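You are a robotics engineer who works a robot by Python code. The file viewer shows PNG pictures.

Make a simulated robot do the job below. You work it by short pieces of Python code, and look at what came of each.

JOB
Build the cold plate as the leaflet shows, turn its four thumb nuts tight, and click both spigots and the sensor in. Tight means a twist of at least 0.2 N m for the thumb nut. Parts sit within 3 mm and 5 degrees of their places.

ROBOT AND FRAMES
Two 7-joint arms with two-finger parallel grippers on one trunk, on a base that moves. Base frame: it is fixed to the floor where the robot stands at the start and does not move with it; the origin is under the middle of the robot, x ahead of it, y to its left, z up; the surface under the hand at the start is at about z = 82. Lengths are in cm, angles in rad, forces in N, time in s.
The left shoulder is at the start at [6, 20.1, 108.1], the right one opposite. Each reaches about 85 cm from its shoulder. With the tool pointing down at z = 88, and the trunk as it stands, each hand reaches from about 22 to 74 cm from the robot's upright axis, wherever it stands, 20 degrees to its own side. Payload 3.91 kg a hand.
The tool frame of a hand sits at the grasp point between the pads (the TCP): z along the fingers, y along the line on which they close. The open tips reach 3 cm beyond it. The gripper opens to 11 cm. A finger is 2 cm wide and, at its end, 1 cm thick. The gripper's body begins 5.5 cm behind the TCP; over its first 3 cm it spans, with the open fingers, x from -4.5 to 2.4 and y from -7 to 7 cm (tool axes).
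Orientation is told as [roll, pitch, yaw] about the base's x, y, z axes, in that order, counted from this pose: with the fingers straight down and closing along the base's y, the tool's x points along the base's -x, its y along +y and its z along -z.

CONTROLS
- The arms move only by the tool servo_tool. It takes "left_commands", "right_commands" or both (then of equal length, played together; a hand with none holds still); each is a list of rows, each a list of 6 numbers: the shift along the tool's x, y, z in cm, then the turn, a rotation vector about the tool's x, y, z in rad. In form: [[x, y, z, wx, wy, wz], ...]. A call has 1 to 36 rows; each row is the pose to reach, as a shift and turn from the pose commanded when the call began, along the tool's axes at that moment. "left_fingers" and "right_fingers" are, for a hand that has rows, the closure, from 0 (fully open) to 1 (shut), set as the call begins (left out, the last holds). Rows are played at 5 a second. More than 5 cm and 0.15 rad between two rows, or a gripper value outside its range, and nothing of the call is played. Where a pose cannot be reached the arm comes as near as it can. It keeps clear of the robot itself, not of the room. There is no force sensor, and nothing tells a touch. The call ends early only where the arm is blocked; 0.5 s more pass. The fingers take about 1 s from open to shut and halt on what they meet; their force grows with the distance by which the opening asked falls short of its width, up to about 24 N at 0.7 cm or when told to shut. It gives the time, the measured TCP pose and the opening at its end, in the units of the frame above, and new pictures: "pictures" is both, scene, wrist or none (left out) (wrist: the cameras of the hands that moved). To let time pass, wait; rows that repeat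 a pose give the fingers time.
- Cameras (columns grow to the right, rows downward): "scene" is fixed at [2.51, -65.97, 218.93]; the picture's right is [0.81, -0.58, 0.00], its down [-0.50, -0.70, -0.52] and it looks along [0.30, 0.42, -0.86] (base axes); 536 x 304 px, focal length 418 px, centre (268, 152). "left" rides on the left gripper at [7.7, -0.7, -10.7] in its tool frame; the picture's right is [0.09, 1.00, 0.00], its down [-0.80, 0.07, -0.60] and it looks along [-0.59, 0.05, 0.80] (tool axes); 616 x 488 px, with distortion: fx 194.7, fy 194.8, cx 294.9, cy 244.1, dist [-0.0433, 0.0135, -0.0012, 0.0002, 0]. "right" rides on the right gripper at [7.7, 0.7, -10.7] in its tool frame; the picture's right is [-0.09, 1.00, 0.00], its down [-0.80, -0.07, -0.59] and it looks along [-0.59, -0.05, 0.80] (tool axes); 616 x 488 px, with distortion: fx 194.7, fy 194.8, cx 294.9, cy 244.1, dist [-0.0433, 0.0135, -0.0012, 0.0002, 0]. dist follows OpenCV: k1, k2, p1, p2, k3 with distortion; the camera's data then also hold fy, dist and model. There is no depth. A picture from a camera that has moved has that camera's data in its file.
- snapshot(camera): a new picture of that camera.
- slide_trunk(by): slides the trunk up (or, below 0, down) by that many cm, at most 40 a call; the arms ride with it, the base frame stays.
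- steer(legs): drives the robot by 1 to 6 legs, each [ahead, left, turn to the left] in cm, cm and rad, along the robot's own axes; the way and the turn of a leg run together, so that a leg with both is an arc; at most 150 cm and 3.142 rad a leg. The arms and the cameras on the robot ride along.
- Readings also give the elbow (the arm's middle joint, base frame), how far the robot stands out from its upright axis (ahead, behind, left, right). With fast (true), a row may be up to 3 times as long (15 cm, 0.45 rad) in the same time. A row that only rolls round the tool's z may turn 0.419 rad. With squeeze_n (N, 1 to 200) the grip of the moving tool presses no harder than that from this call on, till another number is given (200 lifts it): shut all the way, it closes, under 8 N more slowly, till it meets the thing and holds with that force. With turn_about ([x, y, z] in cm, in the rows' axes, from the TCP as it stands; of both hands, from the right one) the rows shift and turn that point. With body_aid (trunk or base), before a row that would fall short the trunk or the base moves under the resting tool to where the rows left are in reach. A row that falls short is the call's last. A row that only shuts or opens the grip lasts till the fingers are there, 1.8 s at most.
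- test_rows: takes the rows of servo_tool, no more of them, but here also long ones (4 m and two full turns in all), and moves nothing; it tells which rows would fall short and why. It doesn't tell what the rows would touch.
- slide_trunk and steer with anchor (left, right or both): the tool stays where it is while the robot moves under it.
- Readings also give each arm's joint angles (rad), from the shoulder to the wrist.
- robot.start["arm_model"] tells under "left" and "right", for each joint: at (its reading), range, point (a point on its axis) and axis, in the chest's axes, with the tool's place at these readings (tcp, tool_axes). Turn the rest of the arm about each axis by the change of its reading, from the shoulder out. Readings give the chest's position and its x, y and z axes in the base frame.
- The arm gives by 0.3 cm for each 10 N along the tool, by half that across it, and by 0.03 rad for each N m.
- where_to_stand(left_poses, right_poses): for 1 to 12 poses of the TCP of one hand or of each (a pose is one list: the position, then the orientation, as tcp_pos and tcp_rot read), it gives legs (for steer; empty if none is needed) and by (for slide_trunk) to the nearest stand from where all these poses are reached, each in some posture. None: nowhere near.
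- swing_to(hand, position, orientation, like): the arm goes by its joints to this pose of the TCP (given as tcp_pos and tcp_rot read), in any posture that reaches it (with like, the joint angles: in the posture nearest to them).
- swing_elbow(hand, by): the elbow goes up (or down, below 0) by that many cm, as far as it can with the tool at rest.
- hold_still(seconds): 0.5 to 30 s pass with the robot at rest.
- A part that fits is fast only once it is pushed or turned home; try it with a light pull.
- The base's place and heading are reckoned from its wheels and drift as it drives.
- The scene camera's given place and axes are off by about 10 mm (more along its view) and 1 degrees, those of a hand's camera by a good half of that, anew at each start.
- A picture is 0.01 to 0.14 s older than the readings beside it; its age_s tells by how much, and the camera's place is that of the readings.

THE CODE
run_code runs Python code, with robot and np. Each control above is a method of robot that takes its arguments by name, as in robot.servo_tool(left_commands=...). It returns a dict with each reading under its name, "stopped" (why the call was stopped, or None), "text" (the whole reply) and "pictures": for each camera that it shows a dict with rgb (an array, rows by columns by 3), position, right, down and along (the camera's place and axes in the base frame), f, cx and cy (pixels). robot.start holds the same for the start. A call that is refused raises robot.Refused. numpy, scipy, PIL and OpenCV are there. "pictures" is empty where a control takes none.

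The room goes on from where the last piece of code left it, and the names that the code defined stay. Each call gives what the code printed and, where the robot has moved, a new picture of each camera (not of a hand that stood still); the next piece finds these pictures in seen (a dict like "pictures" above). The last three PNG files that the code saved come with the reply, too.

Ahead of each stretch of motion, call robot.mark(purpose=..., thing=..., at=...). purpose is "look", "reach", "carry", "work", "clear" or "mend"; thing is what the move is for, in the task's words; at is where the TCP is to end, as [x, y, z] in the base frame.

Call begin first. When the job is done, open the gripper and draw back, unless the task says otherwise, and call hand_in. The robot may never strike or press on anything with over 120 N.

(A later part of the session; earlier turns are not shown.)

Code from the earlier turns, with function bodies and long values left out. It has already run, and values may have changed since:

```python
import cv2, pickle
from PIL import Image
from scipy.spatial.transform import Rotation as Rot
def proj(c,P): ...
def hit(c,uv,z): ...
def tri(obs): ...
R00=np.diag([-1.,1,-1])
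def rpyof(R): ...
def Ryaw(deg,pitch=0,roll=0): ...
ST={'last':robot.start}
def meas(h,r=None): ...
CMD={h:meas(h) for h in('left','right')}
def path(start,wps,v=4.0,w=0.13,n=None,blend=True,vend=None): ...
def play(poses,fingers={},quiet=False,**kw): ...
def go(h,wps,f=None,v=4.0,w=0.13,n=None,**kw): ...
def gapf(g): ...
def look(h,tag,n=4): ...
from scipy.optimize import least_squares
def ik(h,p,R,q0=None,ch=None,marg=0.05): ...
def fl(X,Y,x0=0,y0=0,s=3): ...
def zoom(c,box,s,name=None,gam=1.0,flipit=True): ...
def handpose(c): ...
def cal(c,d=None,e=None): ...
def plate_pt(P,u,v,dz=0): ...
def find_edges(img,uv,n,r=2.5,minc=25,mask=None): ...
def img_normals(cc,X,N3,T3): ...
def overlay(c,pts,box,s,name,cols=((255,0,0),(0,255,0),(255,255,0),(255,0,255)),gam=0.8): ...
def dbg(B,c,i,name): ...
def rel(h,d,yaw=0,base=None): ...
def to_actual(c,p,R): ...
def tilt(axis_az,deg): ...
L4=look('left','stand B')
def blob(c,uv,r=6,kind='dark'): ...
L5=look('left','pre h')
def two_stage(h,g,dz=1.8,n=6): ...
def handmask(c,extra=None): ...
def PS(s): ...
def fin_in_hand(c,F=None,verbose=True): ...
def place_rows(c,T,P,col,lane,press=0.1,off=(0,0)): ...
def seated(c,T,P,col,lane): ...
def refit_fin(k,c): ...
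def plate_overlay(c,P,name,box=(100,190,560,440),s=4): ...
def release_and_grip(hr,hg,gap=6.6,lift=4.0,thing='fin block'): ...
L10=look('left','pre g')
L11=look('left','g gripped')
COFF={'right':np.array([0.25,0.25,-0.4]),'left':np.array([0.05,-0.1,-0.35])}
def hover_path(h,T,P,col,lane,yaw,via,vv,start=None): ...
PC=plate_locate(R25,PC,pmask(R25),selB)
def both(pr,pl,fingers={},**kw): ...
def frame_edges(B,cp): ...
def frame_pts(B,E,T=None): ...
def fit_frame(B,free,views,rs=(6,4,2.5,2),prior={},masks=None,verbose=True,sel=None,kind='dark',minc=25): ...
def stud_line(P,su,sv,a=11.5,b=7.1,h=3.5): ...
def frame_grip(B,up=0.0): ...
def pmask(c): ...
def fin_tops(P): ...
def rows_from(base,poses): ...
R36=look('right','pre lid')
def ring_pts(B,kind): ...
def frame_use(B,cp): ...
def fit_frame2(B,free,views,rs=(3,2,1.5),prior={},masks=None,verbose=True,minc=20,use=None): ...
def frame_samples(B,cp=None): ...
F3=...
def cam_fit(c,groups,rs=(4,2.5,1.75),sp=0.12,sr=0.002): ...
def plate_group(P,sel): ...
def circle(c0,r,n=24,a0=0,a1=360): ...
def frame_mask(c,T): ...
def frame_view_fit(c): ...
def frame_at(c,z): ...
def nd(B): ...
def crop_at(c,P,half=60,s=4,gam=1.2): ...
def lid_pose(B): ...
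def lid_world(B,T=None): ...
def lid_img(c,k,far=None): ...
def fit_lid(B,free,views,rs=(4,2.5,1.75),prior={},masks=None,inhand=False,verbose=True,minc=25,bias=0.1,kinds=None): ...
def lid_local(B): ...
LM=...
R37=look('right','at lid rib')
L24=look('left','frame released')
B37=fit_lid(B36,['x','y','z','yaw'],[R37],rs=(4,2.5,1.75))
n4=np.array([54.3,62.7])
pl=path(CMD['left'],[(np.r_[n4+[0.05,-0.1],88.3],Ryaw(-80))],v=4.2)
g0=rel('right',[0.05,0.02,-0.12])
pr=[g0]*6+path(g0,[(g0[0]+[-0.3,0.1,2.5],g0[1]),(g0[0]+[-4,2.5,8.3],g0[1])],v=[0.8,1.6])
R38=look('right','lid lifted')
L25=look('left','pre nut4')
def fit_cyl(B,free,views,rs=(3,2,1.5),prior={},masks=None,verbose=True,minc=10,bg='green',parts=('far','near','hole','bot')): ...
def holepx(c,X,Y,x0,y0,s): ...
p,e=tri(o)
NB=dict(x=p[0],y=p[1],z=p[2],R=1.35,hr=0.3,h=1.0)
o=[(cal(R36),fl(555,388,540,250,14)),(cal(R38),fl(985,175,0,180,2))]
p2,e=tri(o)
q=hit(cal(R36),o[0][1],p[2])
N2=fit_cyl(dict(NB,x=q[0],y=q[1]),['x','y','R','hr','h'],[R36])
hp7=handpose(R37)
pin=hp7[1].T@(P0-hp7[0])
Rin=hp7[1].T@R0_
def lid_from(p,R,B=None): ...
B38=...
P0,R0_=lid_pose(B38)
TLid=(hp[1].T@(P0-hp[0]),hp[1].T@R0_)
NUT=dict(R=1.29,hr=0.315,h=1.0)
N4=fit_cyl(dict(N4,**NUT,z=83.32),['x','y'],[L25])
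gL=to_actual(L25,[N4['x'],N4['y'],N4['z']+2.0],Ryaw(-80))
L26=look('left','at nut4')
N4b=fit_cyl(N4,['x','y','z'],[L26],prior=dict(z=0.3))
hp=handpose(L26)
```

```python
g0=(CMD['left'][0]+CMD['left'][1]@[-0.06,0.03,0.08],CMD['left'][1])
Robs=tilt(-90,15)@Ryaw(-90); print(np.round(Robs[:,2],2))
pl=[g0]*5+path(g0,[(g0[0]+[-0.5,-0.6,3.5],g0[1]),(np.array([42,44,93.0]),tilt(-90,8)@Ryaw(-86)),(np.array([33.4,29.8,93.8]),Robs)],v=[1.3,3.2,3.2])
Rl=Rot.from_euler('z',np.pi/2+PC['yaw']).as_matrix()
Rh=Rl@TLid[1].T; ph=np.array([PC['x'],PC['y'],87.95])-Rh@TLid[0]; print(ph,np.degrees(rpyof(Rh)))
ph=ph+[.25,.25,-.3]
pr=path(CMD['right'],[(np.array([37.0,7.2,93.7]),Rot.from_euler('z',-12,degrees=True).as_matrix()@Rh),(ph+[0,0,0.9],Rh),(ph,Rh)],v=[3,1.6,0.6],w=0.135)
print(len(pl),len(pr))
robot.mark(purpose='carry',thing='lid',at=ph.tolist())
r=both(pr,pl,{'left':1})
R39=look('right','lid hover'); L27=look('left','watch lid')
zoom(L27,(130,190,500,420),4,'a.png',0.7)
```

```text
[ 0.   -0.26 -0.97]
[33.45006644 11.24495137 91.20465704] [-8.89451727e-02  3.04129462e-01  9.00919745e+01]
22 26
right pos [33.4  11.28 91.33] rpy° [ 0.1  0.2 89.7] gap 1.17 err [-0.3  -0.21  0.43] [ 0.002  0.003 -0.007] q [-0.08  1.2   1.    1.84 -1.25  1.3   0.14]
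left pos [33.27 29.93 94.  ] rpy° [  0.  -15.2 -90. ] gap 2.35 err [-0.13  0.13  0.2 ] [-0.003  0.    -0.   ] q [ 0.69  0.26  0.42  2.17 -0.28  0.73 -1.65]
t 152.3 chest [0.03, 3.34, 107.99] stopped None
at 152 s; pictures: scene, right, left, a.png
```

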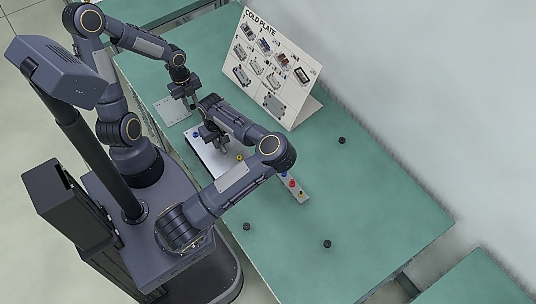

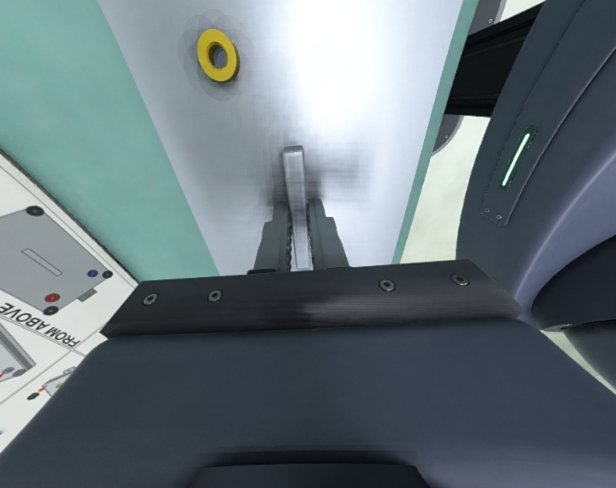

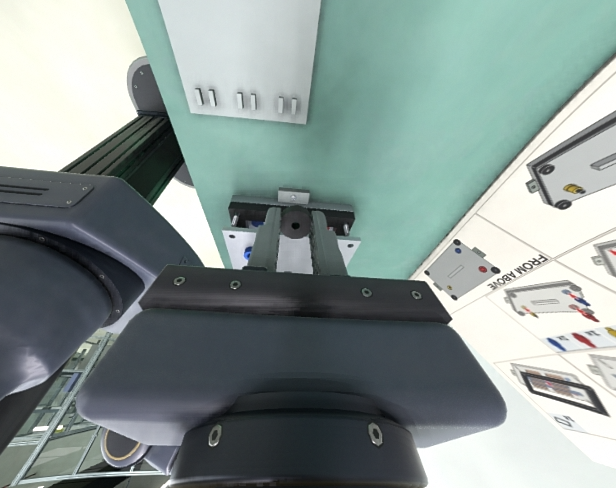

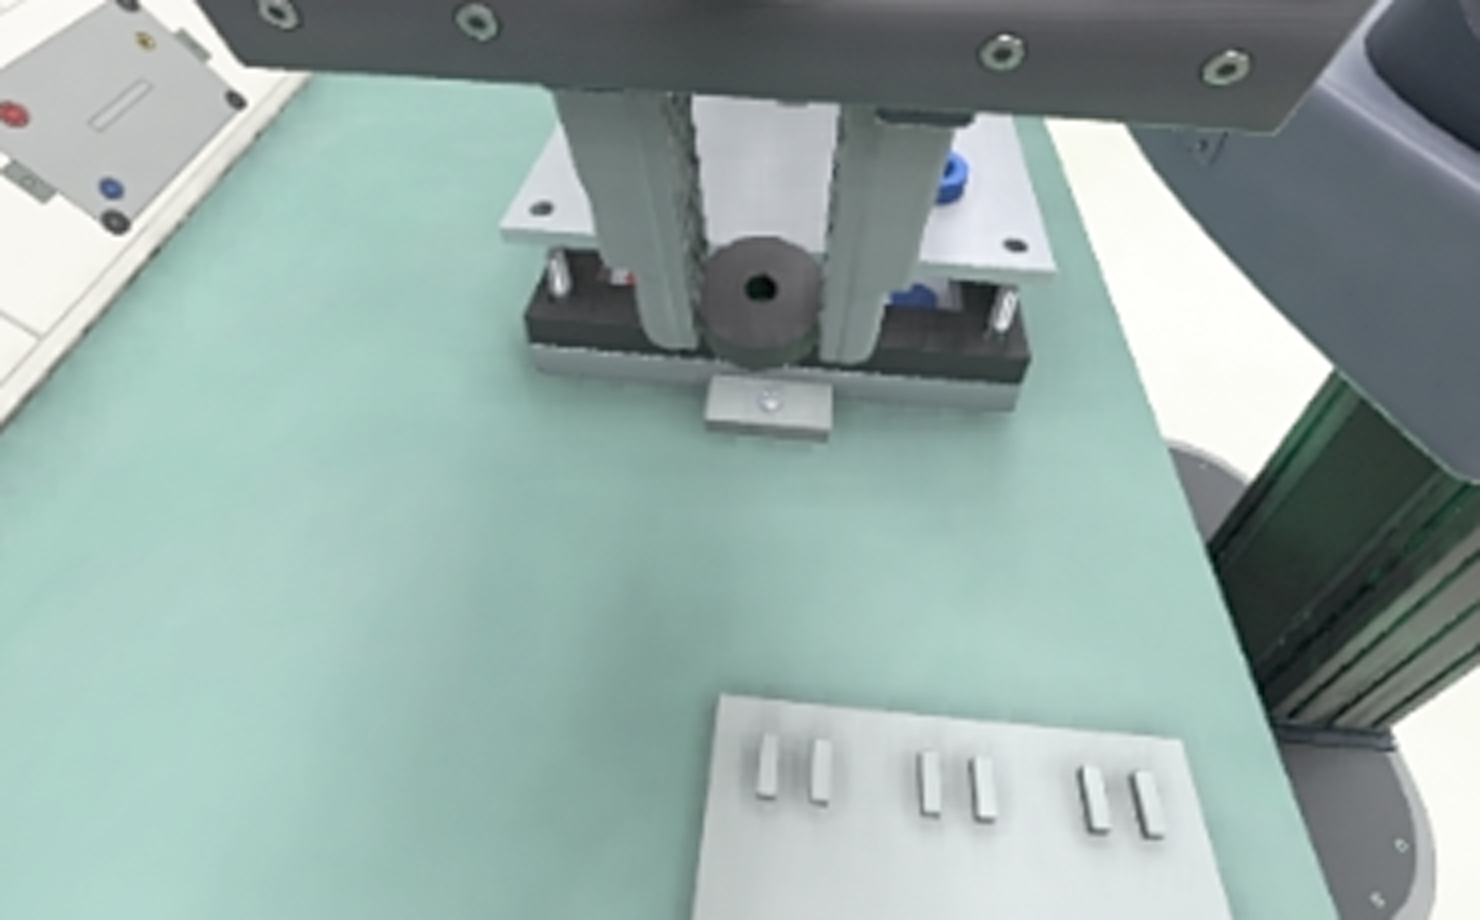

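```python
L27=look('left','watch lid',n=10)
a=zoom(L27,(245,222,305,292),12,None,0.8); b=zoom(L27,(345,228,405,298),12,None,0.8)
Image.fromarray(np.hstack([a,b])).save('a.png')
hp=handpose(R39)
B39=fit_lid(lid_from(hp[0]+hp[1]@TLid[0],hp[1]@TLid[1]),['x','y','z','yaw','roll','pitch'],[R39],rs=(3,2,1.75),prior=dict(roll=0.01,pitch=0.01))
P0,R0_=lid_pose(B39); T2=(hp[1].T@(P0-hp[0]),hp[1].T@R0_); print(hp[0],T2[0],np.degrees(Rot.from_matrix(T2[1].T@TLid[1]).as_rotvec()))
print(ST['last']['right_tcp_pos'],ST['last']['right_tcp_rot'],np.degrees(rpyof(hp[1])))
```

```text
{'x': 33.553, 'y': 11.292, 'z': 88.218, 'yaw': 89.64, 'roll': 0.33, 'pitch': -0.19} sd [0.012 0.006 0.009 0.001 0.002 0.001] n 69 med px 0.07
[33.5595579  11.24873642 91.4759416 ] [-4.85075584e-02  4.54351738e-04  3.25801979e+00] [-0.14028569 -0.02161397  0.09250033]
[33.4, 11.28, 91.33] [0.001, 0.003, 1.565] [ 0.10434785  0.09525233 89.70974809]
at 152 s; pictures: a.png
```

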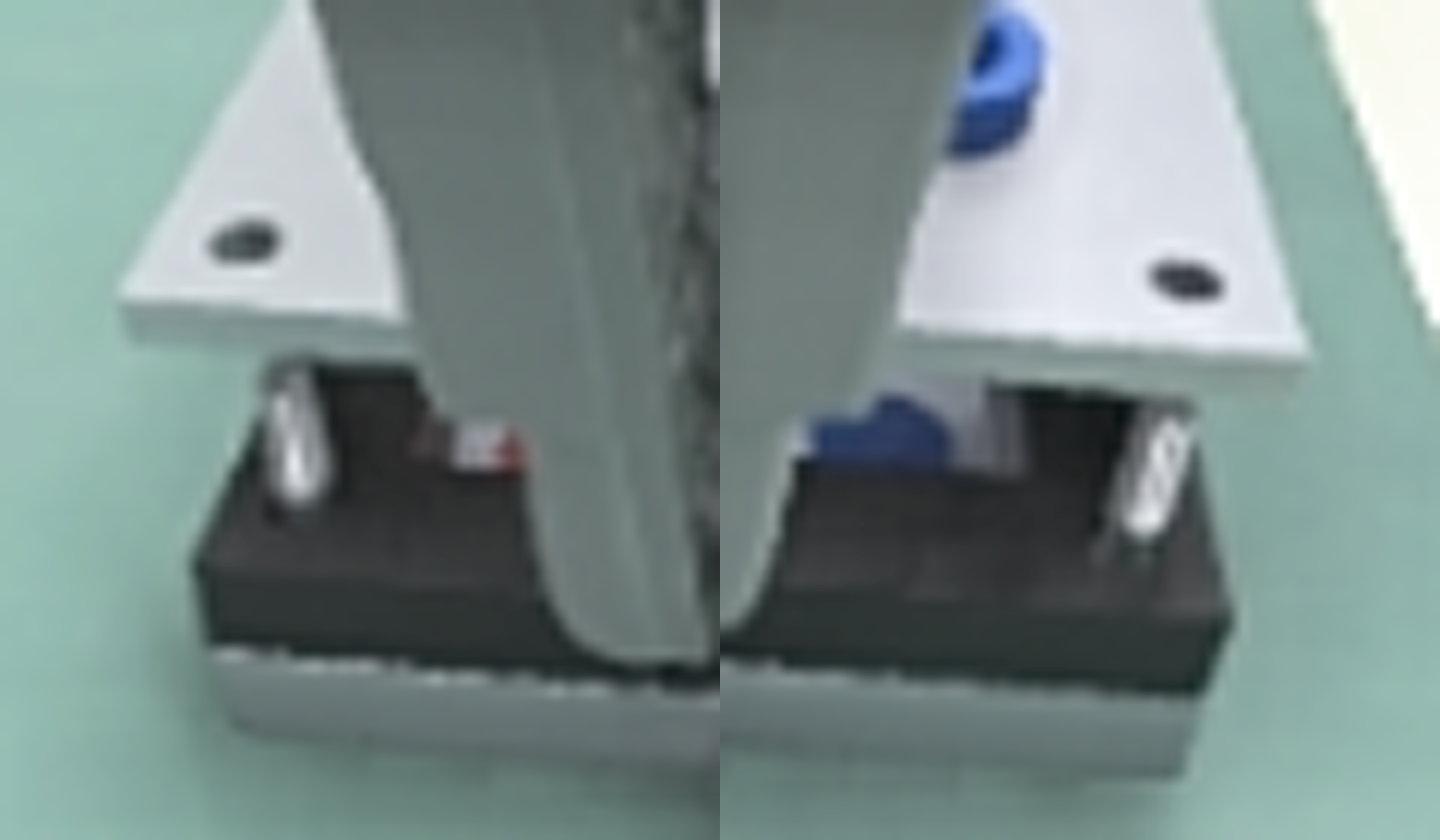

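```python
def seg(a,b,N,n=10):
    a=np.array(a,float);b=np.array(b,float); t=np.linspace(0,1,n)[:,None]; T=(b-a)/np.linalg.norm(b-a)
    return a+t*(b-a),np.tile(np.array(N,float),(n,1)),np.tile(T,(n,1))
def PP(u,v,dz): return plate_pt(PC,np.array([u]),np.array([v]))[0]+[0,0,dz]
print(PP(11.5,7.1,0))
# frame relative to the base, from the picture taken when the frame was let go
c=L24; a=c['rgb'].astype(float); m=handmask(c); gs=[]
for sv,img in((1,a[...,1]-a[...,0]),(-1,a[...,0])):
    X,N,T=circle(PP(PC['du'],sv*4.81,0),PC['dr'],24); gs.append((X,N,T,img,30,m,0.3))
cam_fit(c,gs,rs=(3,2))
cc=cal(c,None,c['e'])
for sv,uv in((1,(139,508)),(-1,(603,560))):
    print('stud tip',hit(cc,fl(*uv,0,180,2),86.7)-PP(11.5,sv*7.1,3.5))
FF=fit_frame2(dict(F3,x=PC['x'],y=PC['y'],z=83.2,yaw=np.pi/2+PC['yaw'],roll=0,pitch=0),['x','y','yaw','H'],[c]); dbg(FF,c,0,'a.png')
```

```text
[40.51596058 22.76959504 83.19926322]
n [17, 24] med 0.34 hand [26.201 11.219 91.369] [  0.11   0.12 -90.05] raw [26.16 11.13 91.43] [  0.14   0.09 -89.97]
stud tip [-0.17830683  0.15257854  0.00073678]
stud tip [-0.06970759  0.03899999  0.00073678]
{'x': 33.48, 'y': 11.312, 'yaw': 89.97, 'H': 1.373} sd [0.013 0.006 0.001 0.017] n [85] med px 0.10
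at 152 s; pictures: a.png
```

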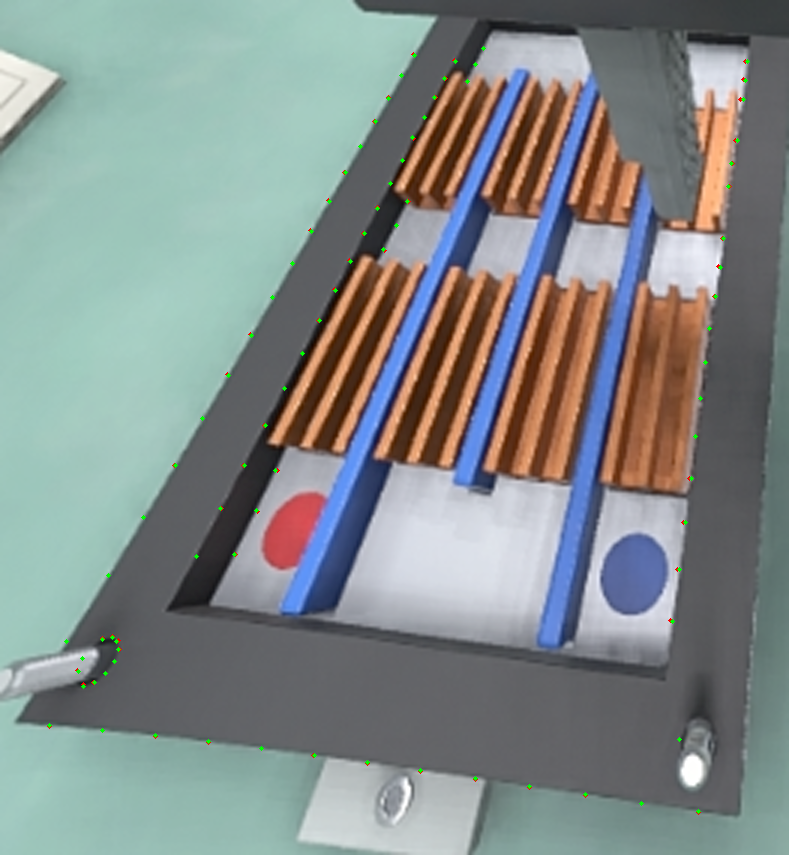

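```python
def polymask(polys):
    m=np.zeros((488,616),np.uint8)
    for p in polys: cv2.fillPoly(m,[np.round(np.array([[615-x,487-y] for x,y in p])).astype(np.int32)],1)
    return m
mL=polymask([[(240,215),(267,215),(272,236),(277,252),(283,262),(287,280),(330,282),(352,282),(354,262),(363,246),(371,218),(410,218),(410,300),(240,300)]])
def obs_fit(c,fo=(0,0),mask=mL,verbose=True,useplate=True,useframe=True):
    a=c['rgb'].astype(float); G_=a[...,1]; GR=a[...,1]-a[...,0]; gs=[]; fo=np.r_[fo,0]; Lh,Wh=PC['Lh'],PC['Wh']; H=1.39
    for sv in(-1,1):
        if useframe:
            gs.append((*seg(PP(Lh-0.3,sv*Wh,H)+fo,PP(Lh-2.2,sv*Wh,H)+fo,[sv,0,0],7),G_,30,mask,0.3))
            gs.append((*seg(PP(Lh,sv*Wh,H-0.25)+fo,PP(Lh,sv*Wh,0.25)+fo,[sv,0,0],5),G_,30,mask,0.3))
            gs.append((*seg(PP(Lh,sv*7.7,H)+fo,PP(Lh,sv*4.8,H)+fo,[0,-1,0],10),a[...,0],8,mask,0.4))
        if useplate:
            gs.append((*seg(PP(Lh,sv*Wh,-0.25),PP(Lh,sv*Wh,-1.15),[sv,0,0],5),GR,8,mask,0.4))
            gs.append((*seg(PP(Lh,sv*7.7,-1.4),PP(Lh,sv*3,-1.4),[0,0,-1],12),GR,6,mask,0.6))
            gs.append((*seg(PP(Lh,sv*7.7,0),PP(Lh,sv*4,0),[0,0,-1],10),G_,30,mask,0.8))
    return cam_fit(c,gs,rs=(3,2,1.5))
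def lid_obs(c,B,prior,mask=mL):
    c['nomask']=True
    B=fit_lid(B,['x','y','z','yaw','roll'],[c],rs=(4,2.5,1.75),prior=prior,masks=[mask],kinds=['out','hole','bo','bi'],minc=15)
    P0,R0_=lid_pose(B)
    for su in(1,-1):
        for sv in(1,-1): print((su,sv),np.round(P0+R0_@[su*11.5,-sv*7.1,0]-PP(su*11.5,sv*7.1,3.5),3),end=' ')
    print(); return B
for fo in((0,0),(0.04,0.05)):
    obs_fit(L27,fo); O=lid_obs(L27,B39,dict(roll=0.003,z=0.2,yaw=0.01))
obs_fit(L27,(0.02,0.02)); O=lid_obs(L27,B39,dict(roll=0.003,z=0.2,yaw=0.01))
cc=cal(L27,None,L27['e'])
st=np.concatenate([np.array([PP(11.5,sv*7.1,z)+[s*0.3,0,0] for z in np.linspace(1.4,3.3,6) for s in(-1,1)]) for sv in(1,-1)])
overlay(L27,[np.r_[L27['dbg'][0],O['_dbg'][0][0]],np.r_[L27['dbg'][1],O['_dbg'][0][1]],proj(cc,st)],(250,215,400,300),10,'a.png')
```

```text
n [7, 5, 8, 5, 2, 10, 7, 5, 9, 3, 8, 8] med 0.46 hand [33.317 29.975 94.065] [-2.000e-02 -1.534e+01 -8.996e+01] raw [33.31 29.86 94.13] [ 5.000e-02 -1.539e+01 -9.006e+01]
{'x': 33.478, 'y': 11.149, 'z': 88.174, 'yaw': 89.52, 'roll': 0.28} sd [0.025 0.025 0.017 0.003 0.002] n 57 med px 0.10
(1, 1) [ 0.159 -0.18   1.477] (1, -1) [ 0.16  -0.031  1.546] (-1, 1) [-0.083 -0.179  1.402] (-1, -1) [-0.082 -0.031  1.471] 
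n [7, 5, 8, 5, 2, 10, 7, 5, 9, 3, 8, 8] med 0.41 hand [33.351 30.016 94.064] [-1.000e-02 -1.536e+01 -8.996e+01] raw [33.31 29.86 94.13] [ 5.000e-02 -1.539e+01 -9.006e+01]
{'x': 33.512, 'y': 11.189, 'z': 88.175, 'yaw': 89.51, 'roll': 0.28} sd [0.025 0.025 0.017 0.003 0.002] n 57 med px 0.10
(1, 1) [ 0.194 -0.142  1.48 ] (1, -1) [0.195 0.008 1.548] (-1, 1) [-0.05  -0.141  1.405] (-1, -1) [-0.049  0.009  1.473] 
n [7, 5, 8, 5, 2, 10, 7, 5, 9, 3, 8, 8] med 0.45 hand [33.334 29.991 94.064] [-1.000e-02 -1.535e+01 -8.996e+01] raw [33.31 29.86 94.13] [ 5.000e-02 -1.539e+01 -9.006e+01]
{'x': 33.495, 'y': 11.165, 'z': 88.174, 'yaw': 89.51, 'roll': 0.28} sd [0.025 0.025 0.017 0.003 0.002] n 57 med px 0.10
(1, 1) [ 0.176 -0.165  1.478] (1, -1) [ 0.177 -0.016  1.546] (-1, 1) [-0.067 -0.164  1.403] (-1, -1) [-0.066 -0.015  1.471]
at 152 s; pictures: a.png
```

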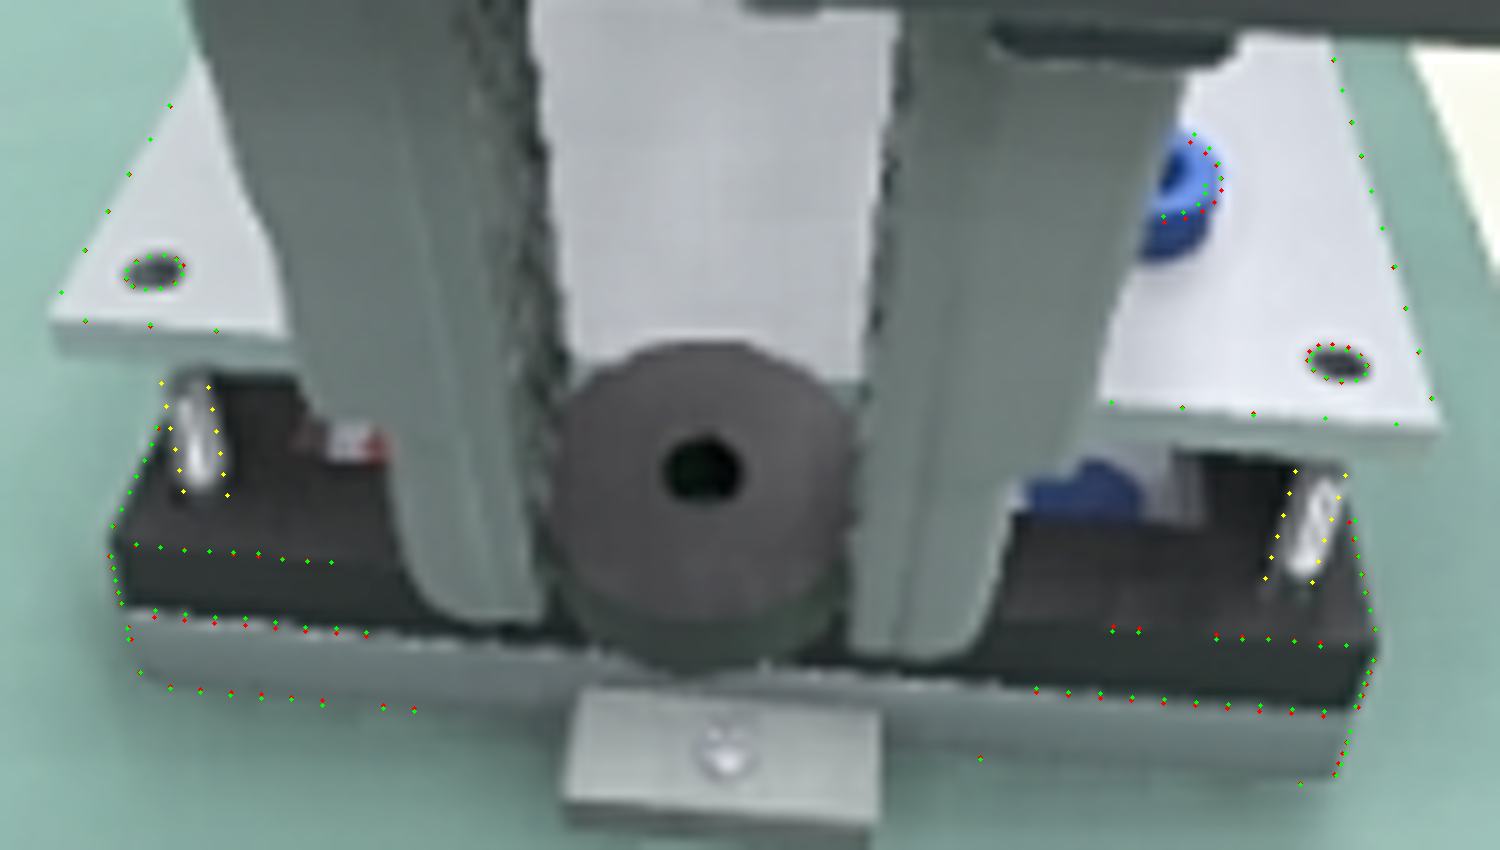

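```python
def move_obj(h,cur,tgt):
    """command that takes a held thing from pose cur to pose tgt"""
    dR=tgt[1]@cur[1].T; p,R=CMD[h]
    hp=meas(h)[0]; return p+(tgt[0]+dR@(hp-cur[0])-hp),dR@R
cur=lid_pose(dict(B39,x=33.52,y=11.2,z=88.18,yaw=np.radians(89.58),roll=np.radians(0.28),pitch=np.radians(-0.15)))
g=move_obj('right',cur,(np.array([PC['x'],PC['y'],87.5]),Rl)); print(g[0]-CMD['right'][0])
robot.mark(purpose='carry',thing='lid',at=g[0].tolist())
r=go('right',[g],n=3)
R40=look('right','lid hover2'); L28=look('left','watch lid',n=10)
hp=handpose(R40)
B40=fit_lid(lid_from(hp[0]+hp[1]@TLid[0],hp[1]@TLid[1]),['x','y','z','yaw','roll','pitch'],[R40],rs=(3,2,1.75),prior=dict(roll=0.01,pitch=0.01))
obs_fit(L28,(0.03,0.03)); O=lid_obs(L28,B40,dict(roll=0.003,z=0.2,yaw=0.01))
zoom(L28,(250,215,400,300),10,'a.png',0.8)
```

```text
[-0.09640398  0.06202444 -0.68084482]
right pos [33.2  11.37 90.72] rpy° [ 0.2  0.3 90.1] gap 1.17 err [-0.4  -0.19  0.5 ] [ 0.002  0.01  -0.009] q [-0.09  1.21  0.99  1.84 -1.26  1.29  0.14]
t 153.2 chest [0.03, 3.35, 107.99] stopped None
{'x': 33.273, 'y': 11.377, 'z': 87.529, 'yaw': 90.09, 'roll': 0.34, 'pitch': -0.07} sd [0.01  0.008 0.008 0.001 0.002 0.001] n 70 med px 0.07
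n [7, 5, 4, 5, 2, 10, 7, 5, 3, 5, 6, 8] med 0.39 hand [33.352 30.007 94.069] [ 4.000e-02 -1.536e+01 -9.001e+01] raw [33.31 29.88 94.14] [ 6.000e-02 -1.541e+01 -9.004e+01]
{'x': 33.324, 'y': 11.217, 'z': 87.533, 'yaw': 90.04, 'roll': 0.31} sd [0.021 0.024 0.017 0.003 0.002] n 66 med px 0.08
(1, 1) [-0.1   -0.049  0.809] (1, -1) [-0.1   -0.028  0.887] (-1, 1) [-0.133 -0.049  0.78 ] (-1, -1) [-0.133 -0.028  0.858]
at 153 s; pictures: scene, right, a.png
```

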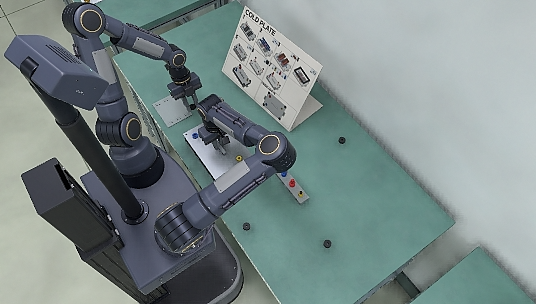

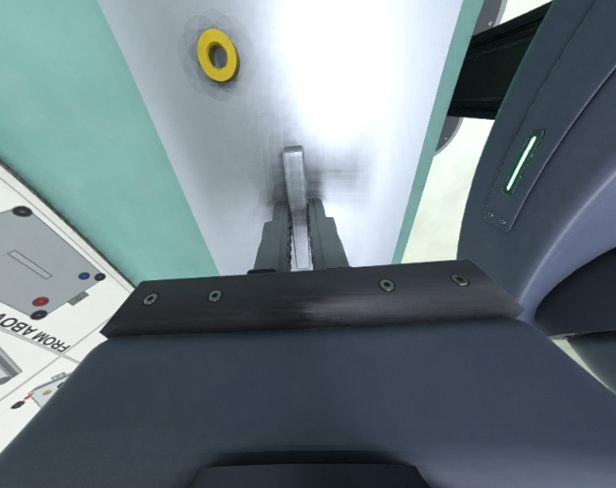

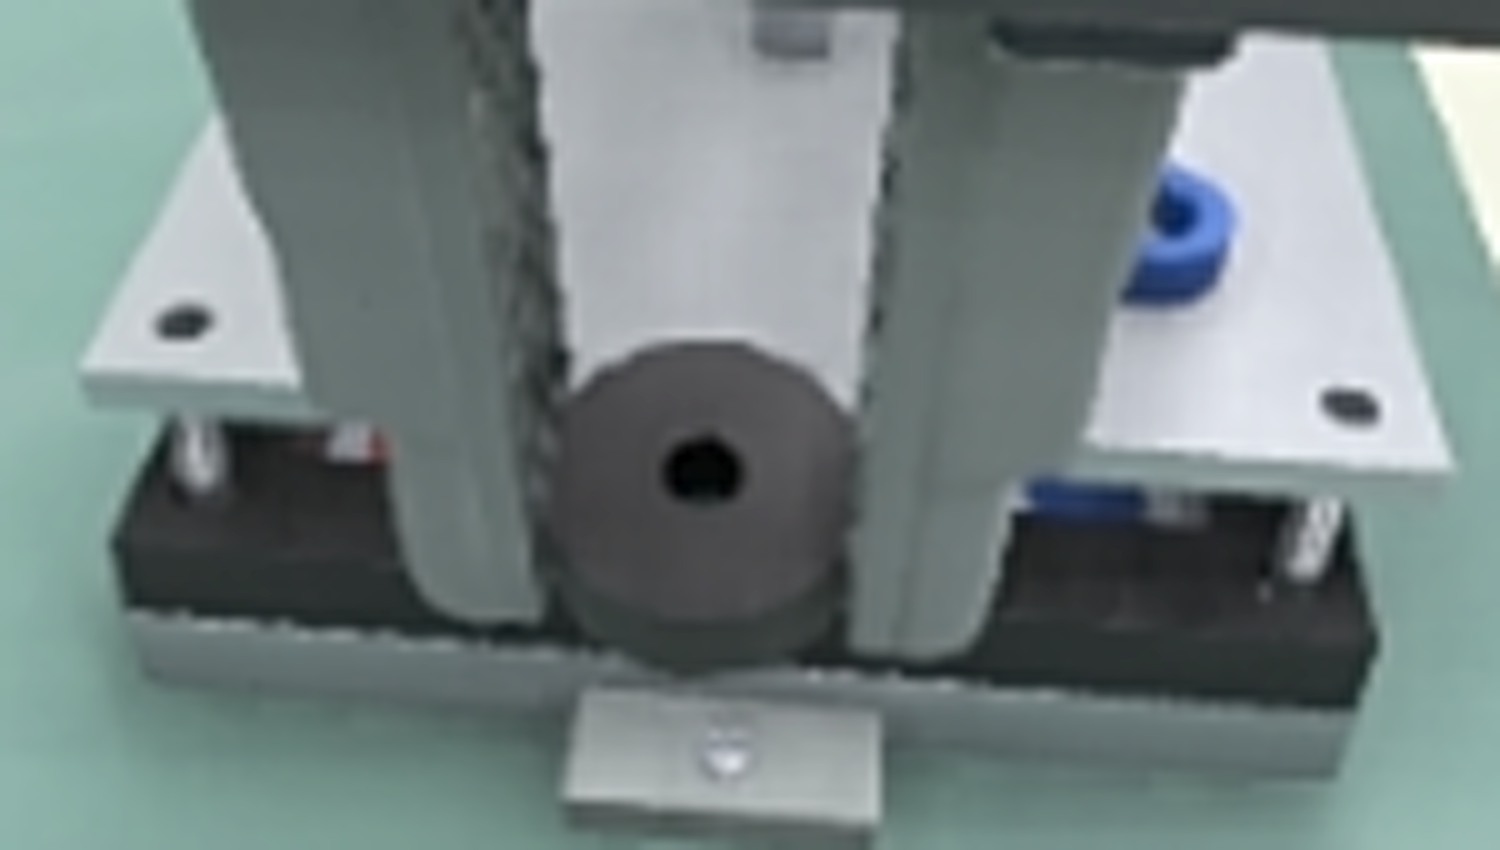

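```python
ps=[rel('right',[0.11,0.02,-0.05]),rel('right',[0.11,0.02,-0.25]),rel('right',[0.11,0.02,-0.5]),rel('right',[0.11,0.02,-0.75])]
robot.mark(purpose='carry',thing='lid',at=ps[-1][0].tolist())
r=play({'right':ps})
R41=look('right','lid start'); L29=look('left','watch lid',n=10)
hp=handpose(R41)
B41=fit_lid(lid_from(hp[0]+hp[1]@TLid[0],hp[1]@TLid[1]),['x','y','z','yaw','roll','pitch'],[R41],rs=(3,2,1.75),prior=dict(roll=0.02,pitch=0.02))
P0,R0_=lid_pose(B41); T2=(hp[1].T@(P0-hp[0]),hp[1].T@R0_); print(hp[0],T2[0],np.degrees(Rot.from_matrix(T2[1].T@TLid[1]).as_rotvec()))
L29['e']=L28['e']; O=lid_obs(L29,B41,dict(roll=0.003,z=0.3,yaw=0.01))
zoom(L29,(250,215,400,300),10,'a.png',0.8)
```

```text
right pos [33.36 11.43 89.89] rpy° [ 0.2  0.3 90.1] gap 1.17 err [-0.35 -0.15  0.42] [ 0.002  0.01  -0.009] q [-0.09  1.23  0.98  1.84 -1.27  1.28  0.14]
t 154.5 chest [0.03, 3.35, 107.99] stopped None
{'x': 33.499, 'y': 11.345, 'z': 86.744, 'yaw': 90.08, 'roll': 0.24, 'pitch': -0.1} sd [0.011 0.008 0.008 0.001 0.002 0.001] n 69 med px 0.07
[33.52110113 11.31612747 90.00255708] [-0.04005608  0.01311424  3.25819015] [ 0.00445333 -0.01686346  0.08724753]
{'x': 33.444, 'y': 11.248, 'z': 86.759, 'yaw': 90.11, 'roll': 0.26} sd [0.022 0.029 0.021 0.003 0.002] n 67 med px 0.14
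(1, 1) [ 0.007 -0.008  0.046] (1, -1) [ 0.007 -0.005  0.112] (-1, 1) [ 0.002 -0.008  0.008] (-1, -1) [ 0.002 -0.005  0.073]
at 154 s; pictures: scene, right, a.png
```

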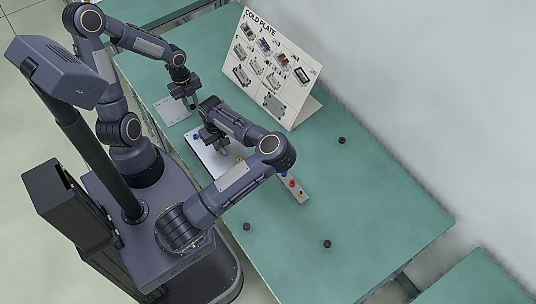

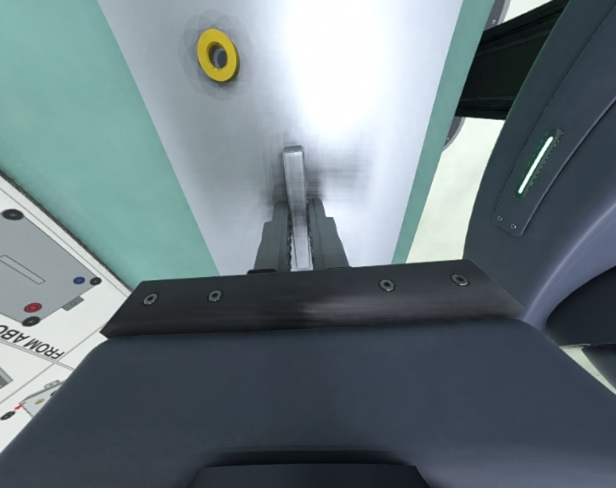

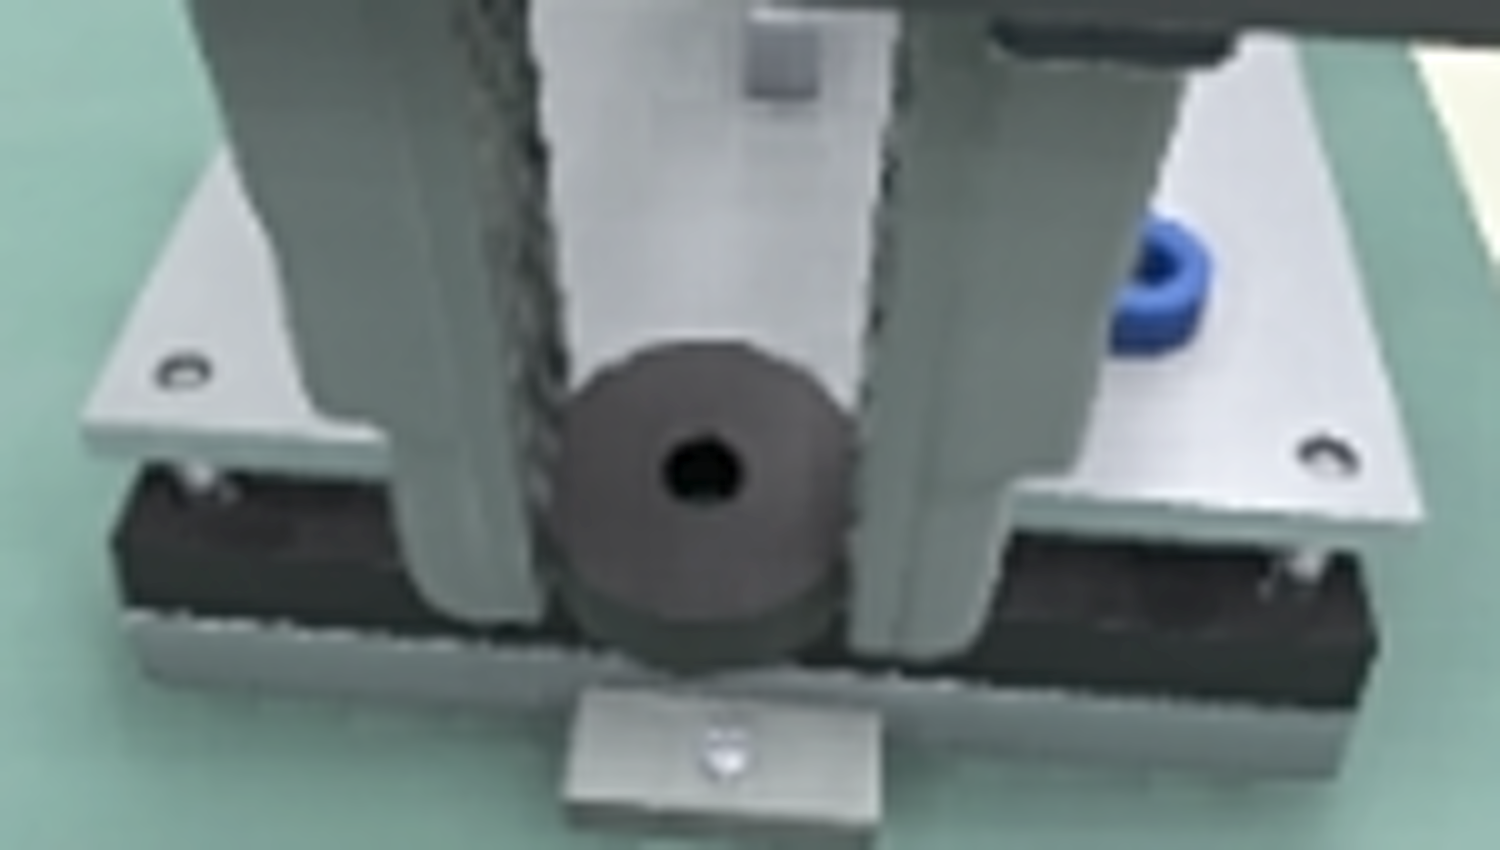

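```python
g=rel('right',[0,0,-1.72])
robot.mark(purpose='carry',thing='lid',at=g[0].tolist())
r=go('right',[g],n=5)
R42=look('right','lid down'); L30=look('left','watch lid',n=10)
hp=handpose(R42)
B42=fit_lid(lid_from(hp[0]+hp[1]@TLid[0],hp[1]@TLid[1]),['x','y','z','yaw','roll','pitch'],[R42],rs=(3,2,1.75),prior=dict(roll=0.02,pitch=0.02))
P0,R0_=lid_pose(B42); T2=(hp[1].T@(P0-hp[0]),hp[1].T@R0_); print(hp[0],T2[0],np.degrees(Rot.from_matrix(T2[1].T@TLid[1]).as_rotvec()))
L30['e']=L28['e']; O=lid_obs(L30,B42,dict(roll=0.003,z=0.3,yaw=0.01))
zoom(L30,(250,215,400,300),10,'a.png',0.8)
```

```text
right pos [33.4  11.35 88.5 ] rpy° [ 0.   0.2 90.1] gap 1.17 err [-0.31 -0.23  0.75] [ 0.004  0.006 -0.009] q [-0.09  1.25  0.94  1.84 -1.3   1.25  0.15]
t 156.0 chest [0.01, 3.32, 108.01] stopped None
{'x': 33.546, 'y': 11.325, 'z': 85.284, 'yaw': 90.13, 'roll': -0.02, 'pitch': 0.04} sd [0.011 0.007 0.008 0.001 0.002 0.001] n 68 med px 0.07
[33.54960267 11.29962974 88.54310587] [-0.04182545  0.00935987  3.25906927] [ 0.01802571 -0.0622424   0.10804993]
{'x': 33.498, 'y': 11.281, 'z': 85.276, 'yaw': 90.15, 'roll': 0.08} sd [0.021 0.029 0.025 0.003 0.003] n 70 med px 0.14
(1, 1) [ 0.052  0.03  -1.441] (1, -1) [ 0.052  0.023 -1.422] (-1, 1) [ 0.064  0.03  -1.425] (-1, -1) [ 0.064  0.023 -1.405]
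at 156 s; pictures: scene, right, a.png
```

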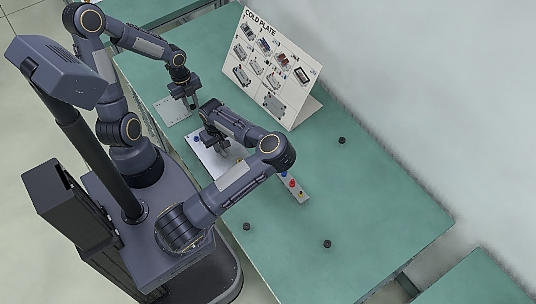

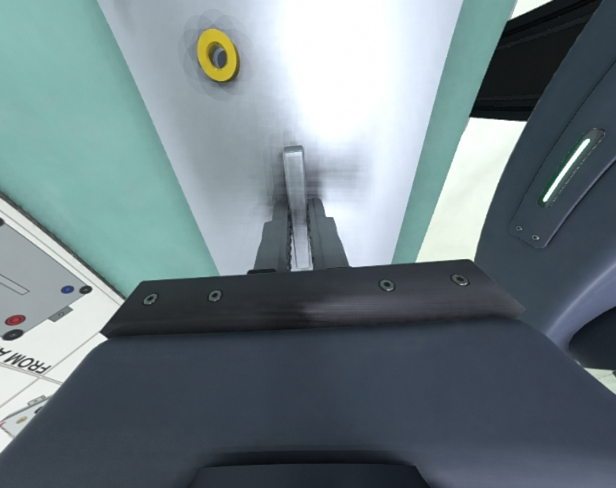

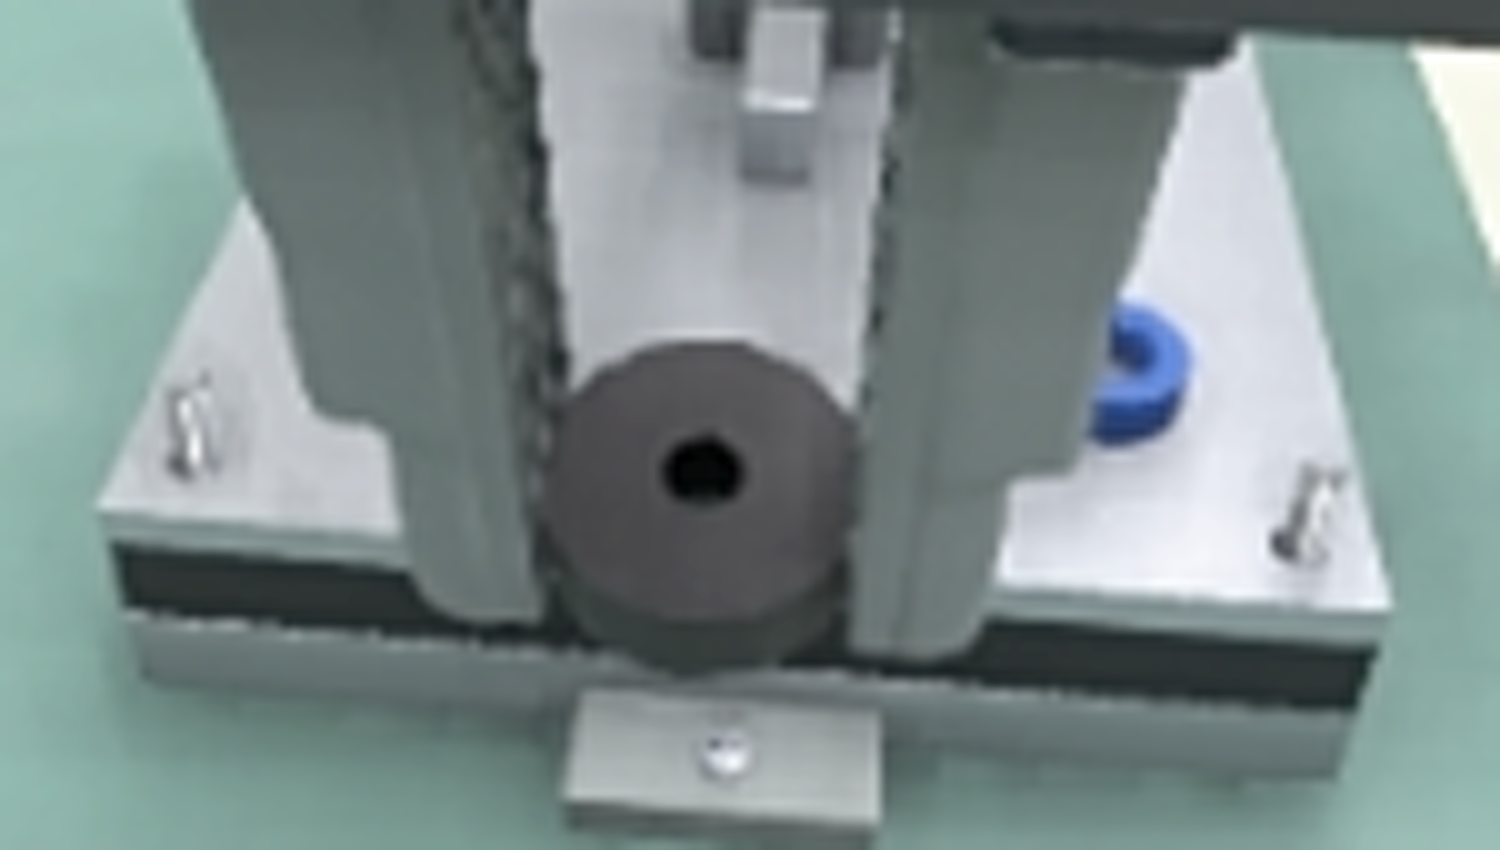

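```python
def toolcam(c):
    """the picture's camera in a frame that rides with the hand (z up, origin at the TCP, as the hand at yaw 0)"""
    p,R=handpose(c); M=R00@R.T; o=dict(c); o.pop('e',None); o.pop('hp',None)
    o['position']=M@(c['position']-p)
    for k in('right','down','along'): o[k]=M@np.asarray(c[k])
    o['nomask']=True; return o
print(R00)
tc=toolcam(L27)
N_=dict(NUT,x=0.03,y=0,z=-2.05)
N_=fit_cyl(N_,['x','y','z'],[tc],parts=('far','near','hole'),minc=6,prior=dict(z=0.3)); dbg(N_,tc,0,'a.png')
t6=toolcam(L26); N6=fit_cyl(dict(NUT,x=0.03,y=0,z=-2.05),['x','y','z'],[t6],prior=dict(z=0.3))
STUD={'NL':(11.5,-7.1),'FL':(11.5,7.1),'NR':(-11.5,-7.1),'FR':(-11.5,7.1)}
for h,k in(('left','NL'),('left','FL'),('right','NR'),('right','FR'),('right','FL')):
    p=PP(*STUD[k],7); out=[]
    q0=np.array(ST['last'][h+'_joint angles'])
    q,e=ik(h,p,Ryaw(-90 if h=='left' else 90),q0); print(h,k,np.round(q,2),round(e,3))
```

```text
[[-1.  0.  0.]
 [ 0.  1.  0.]
 [ 0.  0. -1.]]
{'x': 0.038, 'y': 0.059, 'z': -2.042} sd [0.039 0.008 0.065] n 54 med px 0.11
{'x': 0.095, 'y': 0.049, 'z': -2.139} sd [0.024 0.006 0.042] n 75 med px 0.10
left NL [ 0.17  0.34  0.27  2.5  -0.95  0.55 -0.61] 0.0
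left FL [ 0.1   0.57  0.18  2.02 -0.71  0.72 -0.94] 0.0
right NR [ 0.19  1.02  1.04  2.31 -1.31  1.17  0.28] 0.0
right FR [ 0.26  1.09  0.99  1.88 -1.27  1.26 -0.19] 0.0
right FL [-0.34  1.43  0.96  1.25 -1.25  1.39 -0.1 ] 0.0
at 156 s; pictures: a.png
```

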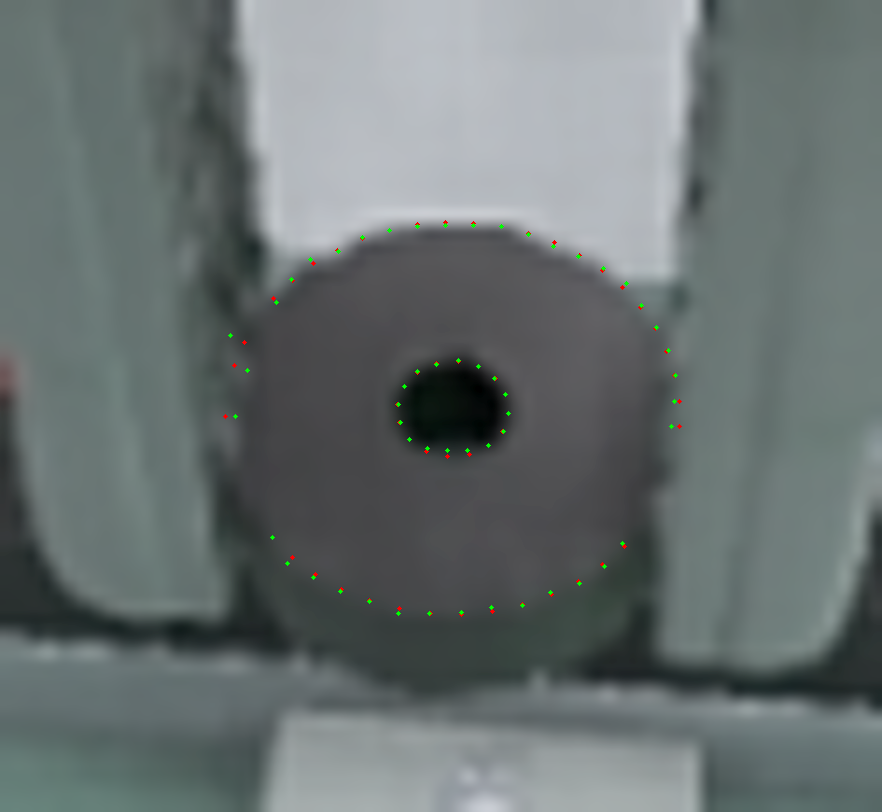

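```python
def tst2(h,wps):
    return robot.test_rows(**{h+'_commands':rows_from(CMD[h],[(np.array(p,float),R) for p,R in wps])})['text'][:400]
p=PP(*STUD['NL'],7)
print(tst2('left',[([30,26,93],Ryaw(0)),(p+[0,0,1],Ryaw(100))]+[(p-[0,0,1.5],Ryaw(y)) for y in range(100,-215,-30)]))
p=PP(*STUD['FL'],7)
print(tst2('left',[([37,26,93],Ryaw(0)),(p+[0,0,1],Ryaw(115))]+[(p-[0,0,1.5],Ryaw(y)) for y in range(115,-195,-30)]))
for k,y0 in(('NR',258),('FR',232)):
    p=PP(*STUD[k],7)
    print(k,tst2('right',[([33,5,93],Ryaw(170)),(p+[0,0,1],Ryaw(y0))]+[(p-[0,0,1.5],Ryaw(y)) for y in range(y0,y0-305,-30)]))
print(ST['last']['text'])
```

```text
left hand would fall short: row 2, 3 (row 2: the arm would meet the other arm; short by 0.2 cm and 0.052 rad; another posture of the arm reaches the last pose; with body_aid the robot looks for a place from which the rows are in reach)
left hand would fall short: row 2, 3, 4, 5, 6 (row 2: the arm would meet the other arm; short by 2.8 cm and 1.1 rad; another posture of the arm reaches the last pose; with body_aid the robot looks for a place from which the rows are in reach)
NR every row is in reach
FR every row is in reach
clock: 156.0
left_tcp_pos: [33.27, 29.92, 94.0]
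left_tcp_rot: [-0.001, -0.265, -1.57]
left_finger_gap: 2.35
left_joint angles: [0.688, 0.255, 0.417, 2.171, -0.276, 0.73, -1.653]
left_elbow: [12.47, 39.65, 136.64]
right_tcp_pos: [33.4, 11.35, 88.5]
right_tcp_rot: [0.0, 0.004, 1.573]
right_finger_gap: 1.17
right_joint angles: [-0.091, 1.25, 0.944, 1.841, -1.304, 1.25, 0.152]
right_elbow: [37.66, -17.83, 119.14]
right joints allow a turn about the tool's z of: [4.538, -3.142]
trunk travel left (down, up): [-52.4, 6.6]
robot x, y, heading: [-0.44, 3.24, -0.001]
stands out: [44.8, 28.7, 43.5, 28.7]
chest position: [0.01, 3.32, 108.01]
chest axes: [[1.0, 0.0015, -0.0018], [-0.0015, 1.0, -0.0007], [0.0018, 0.0007, 1.0]]
at 156 s; pictures: scene
```

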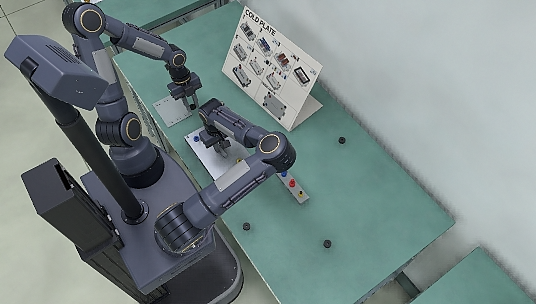

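```python
LP=dict(LM,x=PC['x']+0.04,y=PC['y']+0.02,z=85.27,yaw=np.pi/2+PC['yaw'],roll=0,pitch=0)
g0=rel('right',[0,0,0.25])
pr=[rel('right',[0,0,0.25*(i+1)/3]) for i in range(3)]+path(g0,[(g0[0]+[0.2,-0.6,4.2],g0[1]),(np.array([41.5,-27,92.3]),Ryaw(142)),(np.array([44.2,-39.45,88.3])+COFF['right']+[0,0,0.3],Ryaw(160))],v=[1.3,3.6,2.4])
tl=PP(*STUD['NL'],0); tl[2]=92.9
pl=path(CMD['left'],[(np.array([29.8,26.5,93.5]),tilt(-90,6)@Ryaw(5)),(tl+COFF['left'],Ryaw(98))],w=0.142)
print(len(pr),len(pl))
robot.mark(purpose='carry',thing='thumb nut (left hand); right hand leaves the lid for the next thumb nut',at=tl.tolist())
r=both(pr,pl,{'right':gapf(4.6)})
R43=look('right','pre nut2'); L31=look('left','nut4 hover',n=8)
zoom(L31,(180,200,480,440),4,'a.png',0.8); zoom(R43,(240,220,400,340),6,'b.png',0.7)
```

```text
25 25
right pos [ 44.1  -39.51  88.51] rpy° [ -0.3  -0.2 159.8] gap 4.59 err [-0.35 -0.31  0.31] [ 0.006  0.002 -0.004] q [ 1.25  1.    1.26  1.65 -1.34  1.36 -2.49]
left pos [26.36 22.64 92.82] rpy° [ 0.  -0.1 98. ] gap 2.35 err [-0.01 -0.    0.27] [ 0.001  0.    -0.   ] q [-0.2   0.21 -0.09  2.48 -0.63  0.58  2.37]
t 162.1 chest [-0.2, 3.13, 107.91] stopped None
at 162 s; pictures: scene, right, left, a.png, b.png
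```

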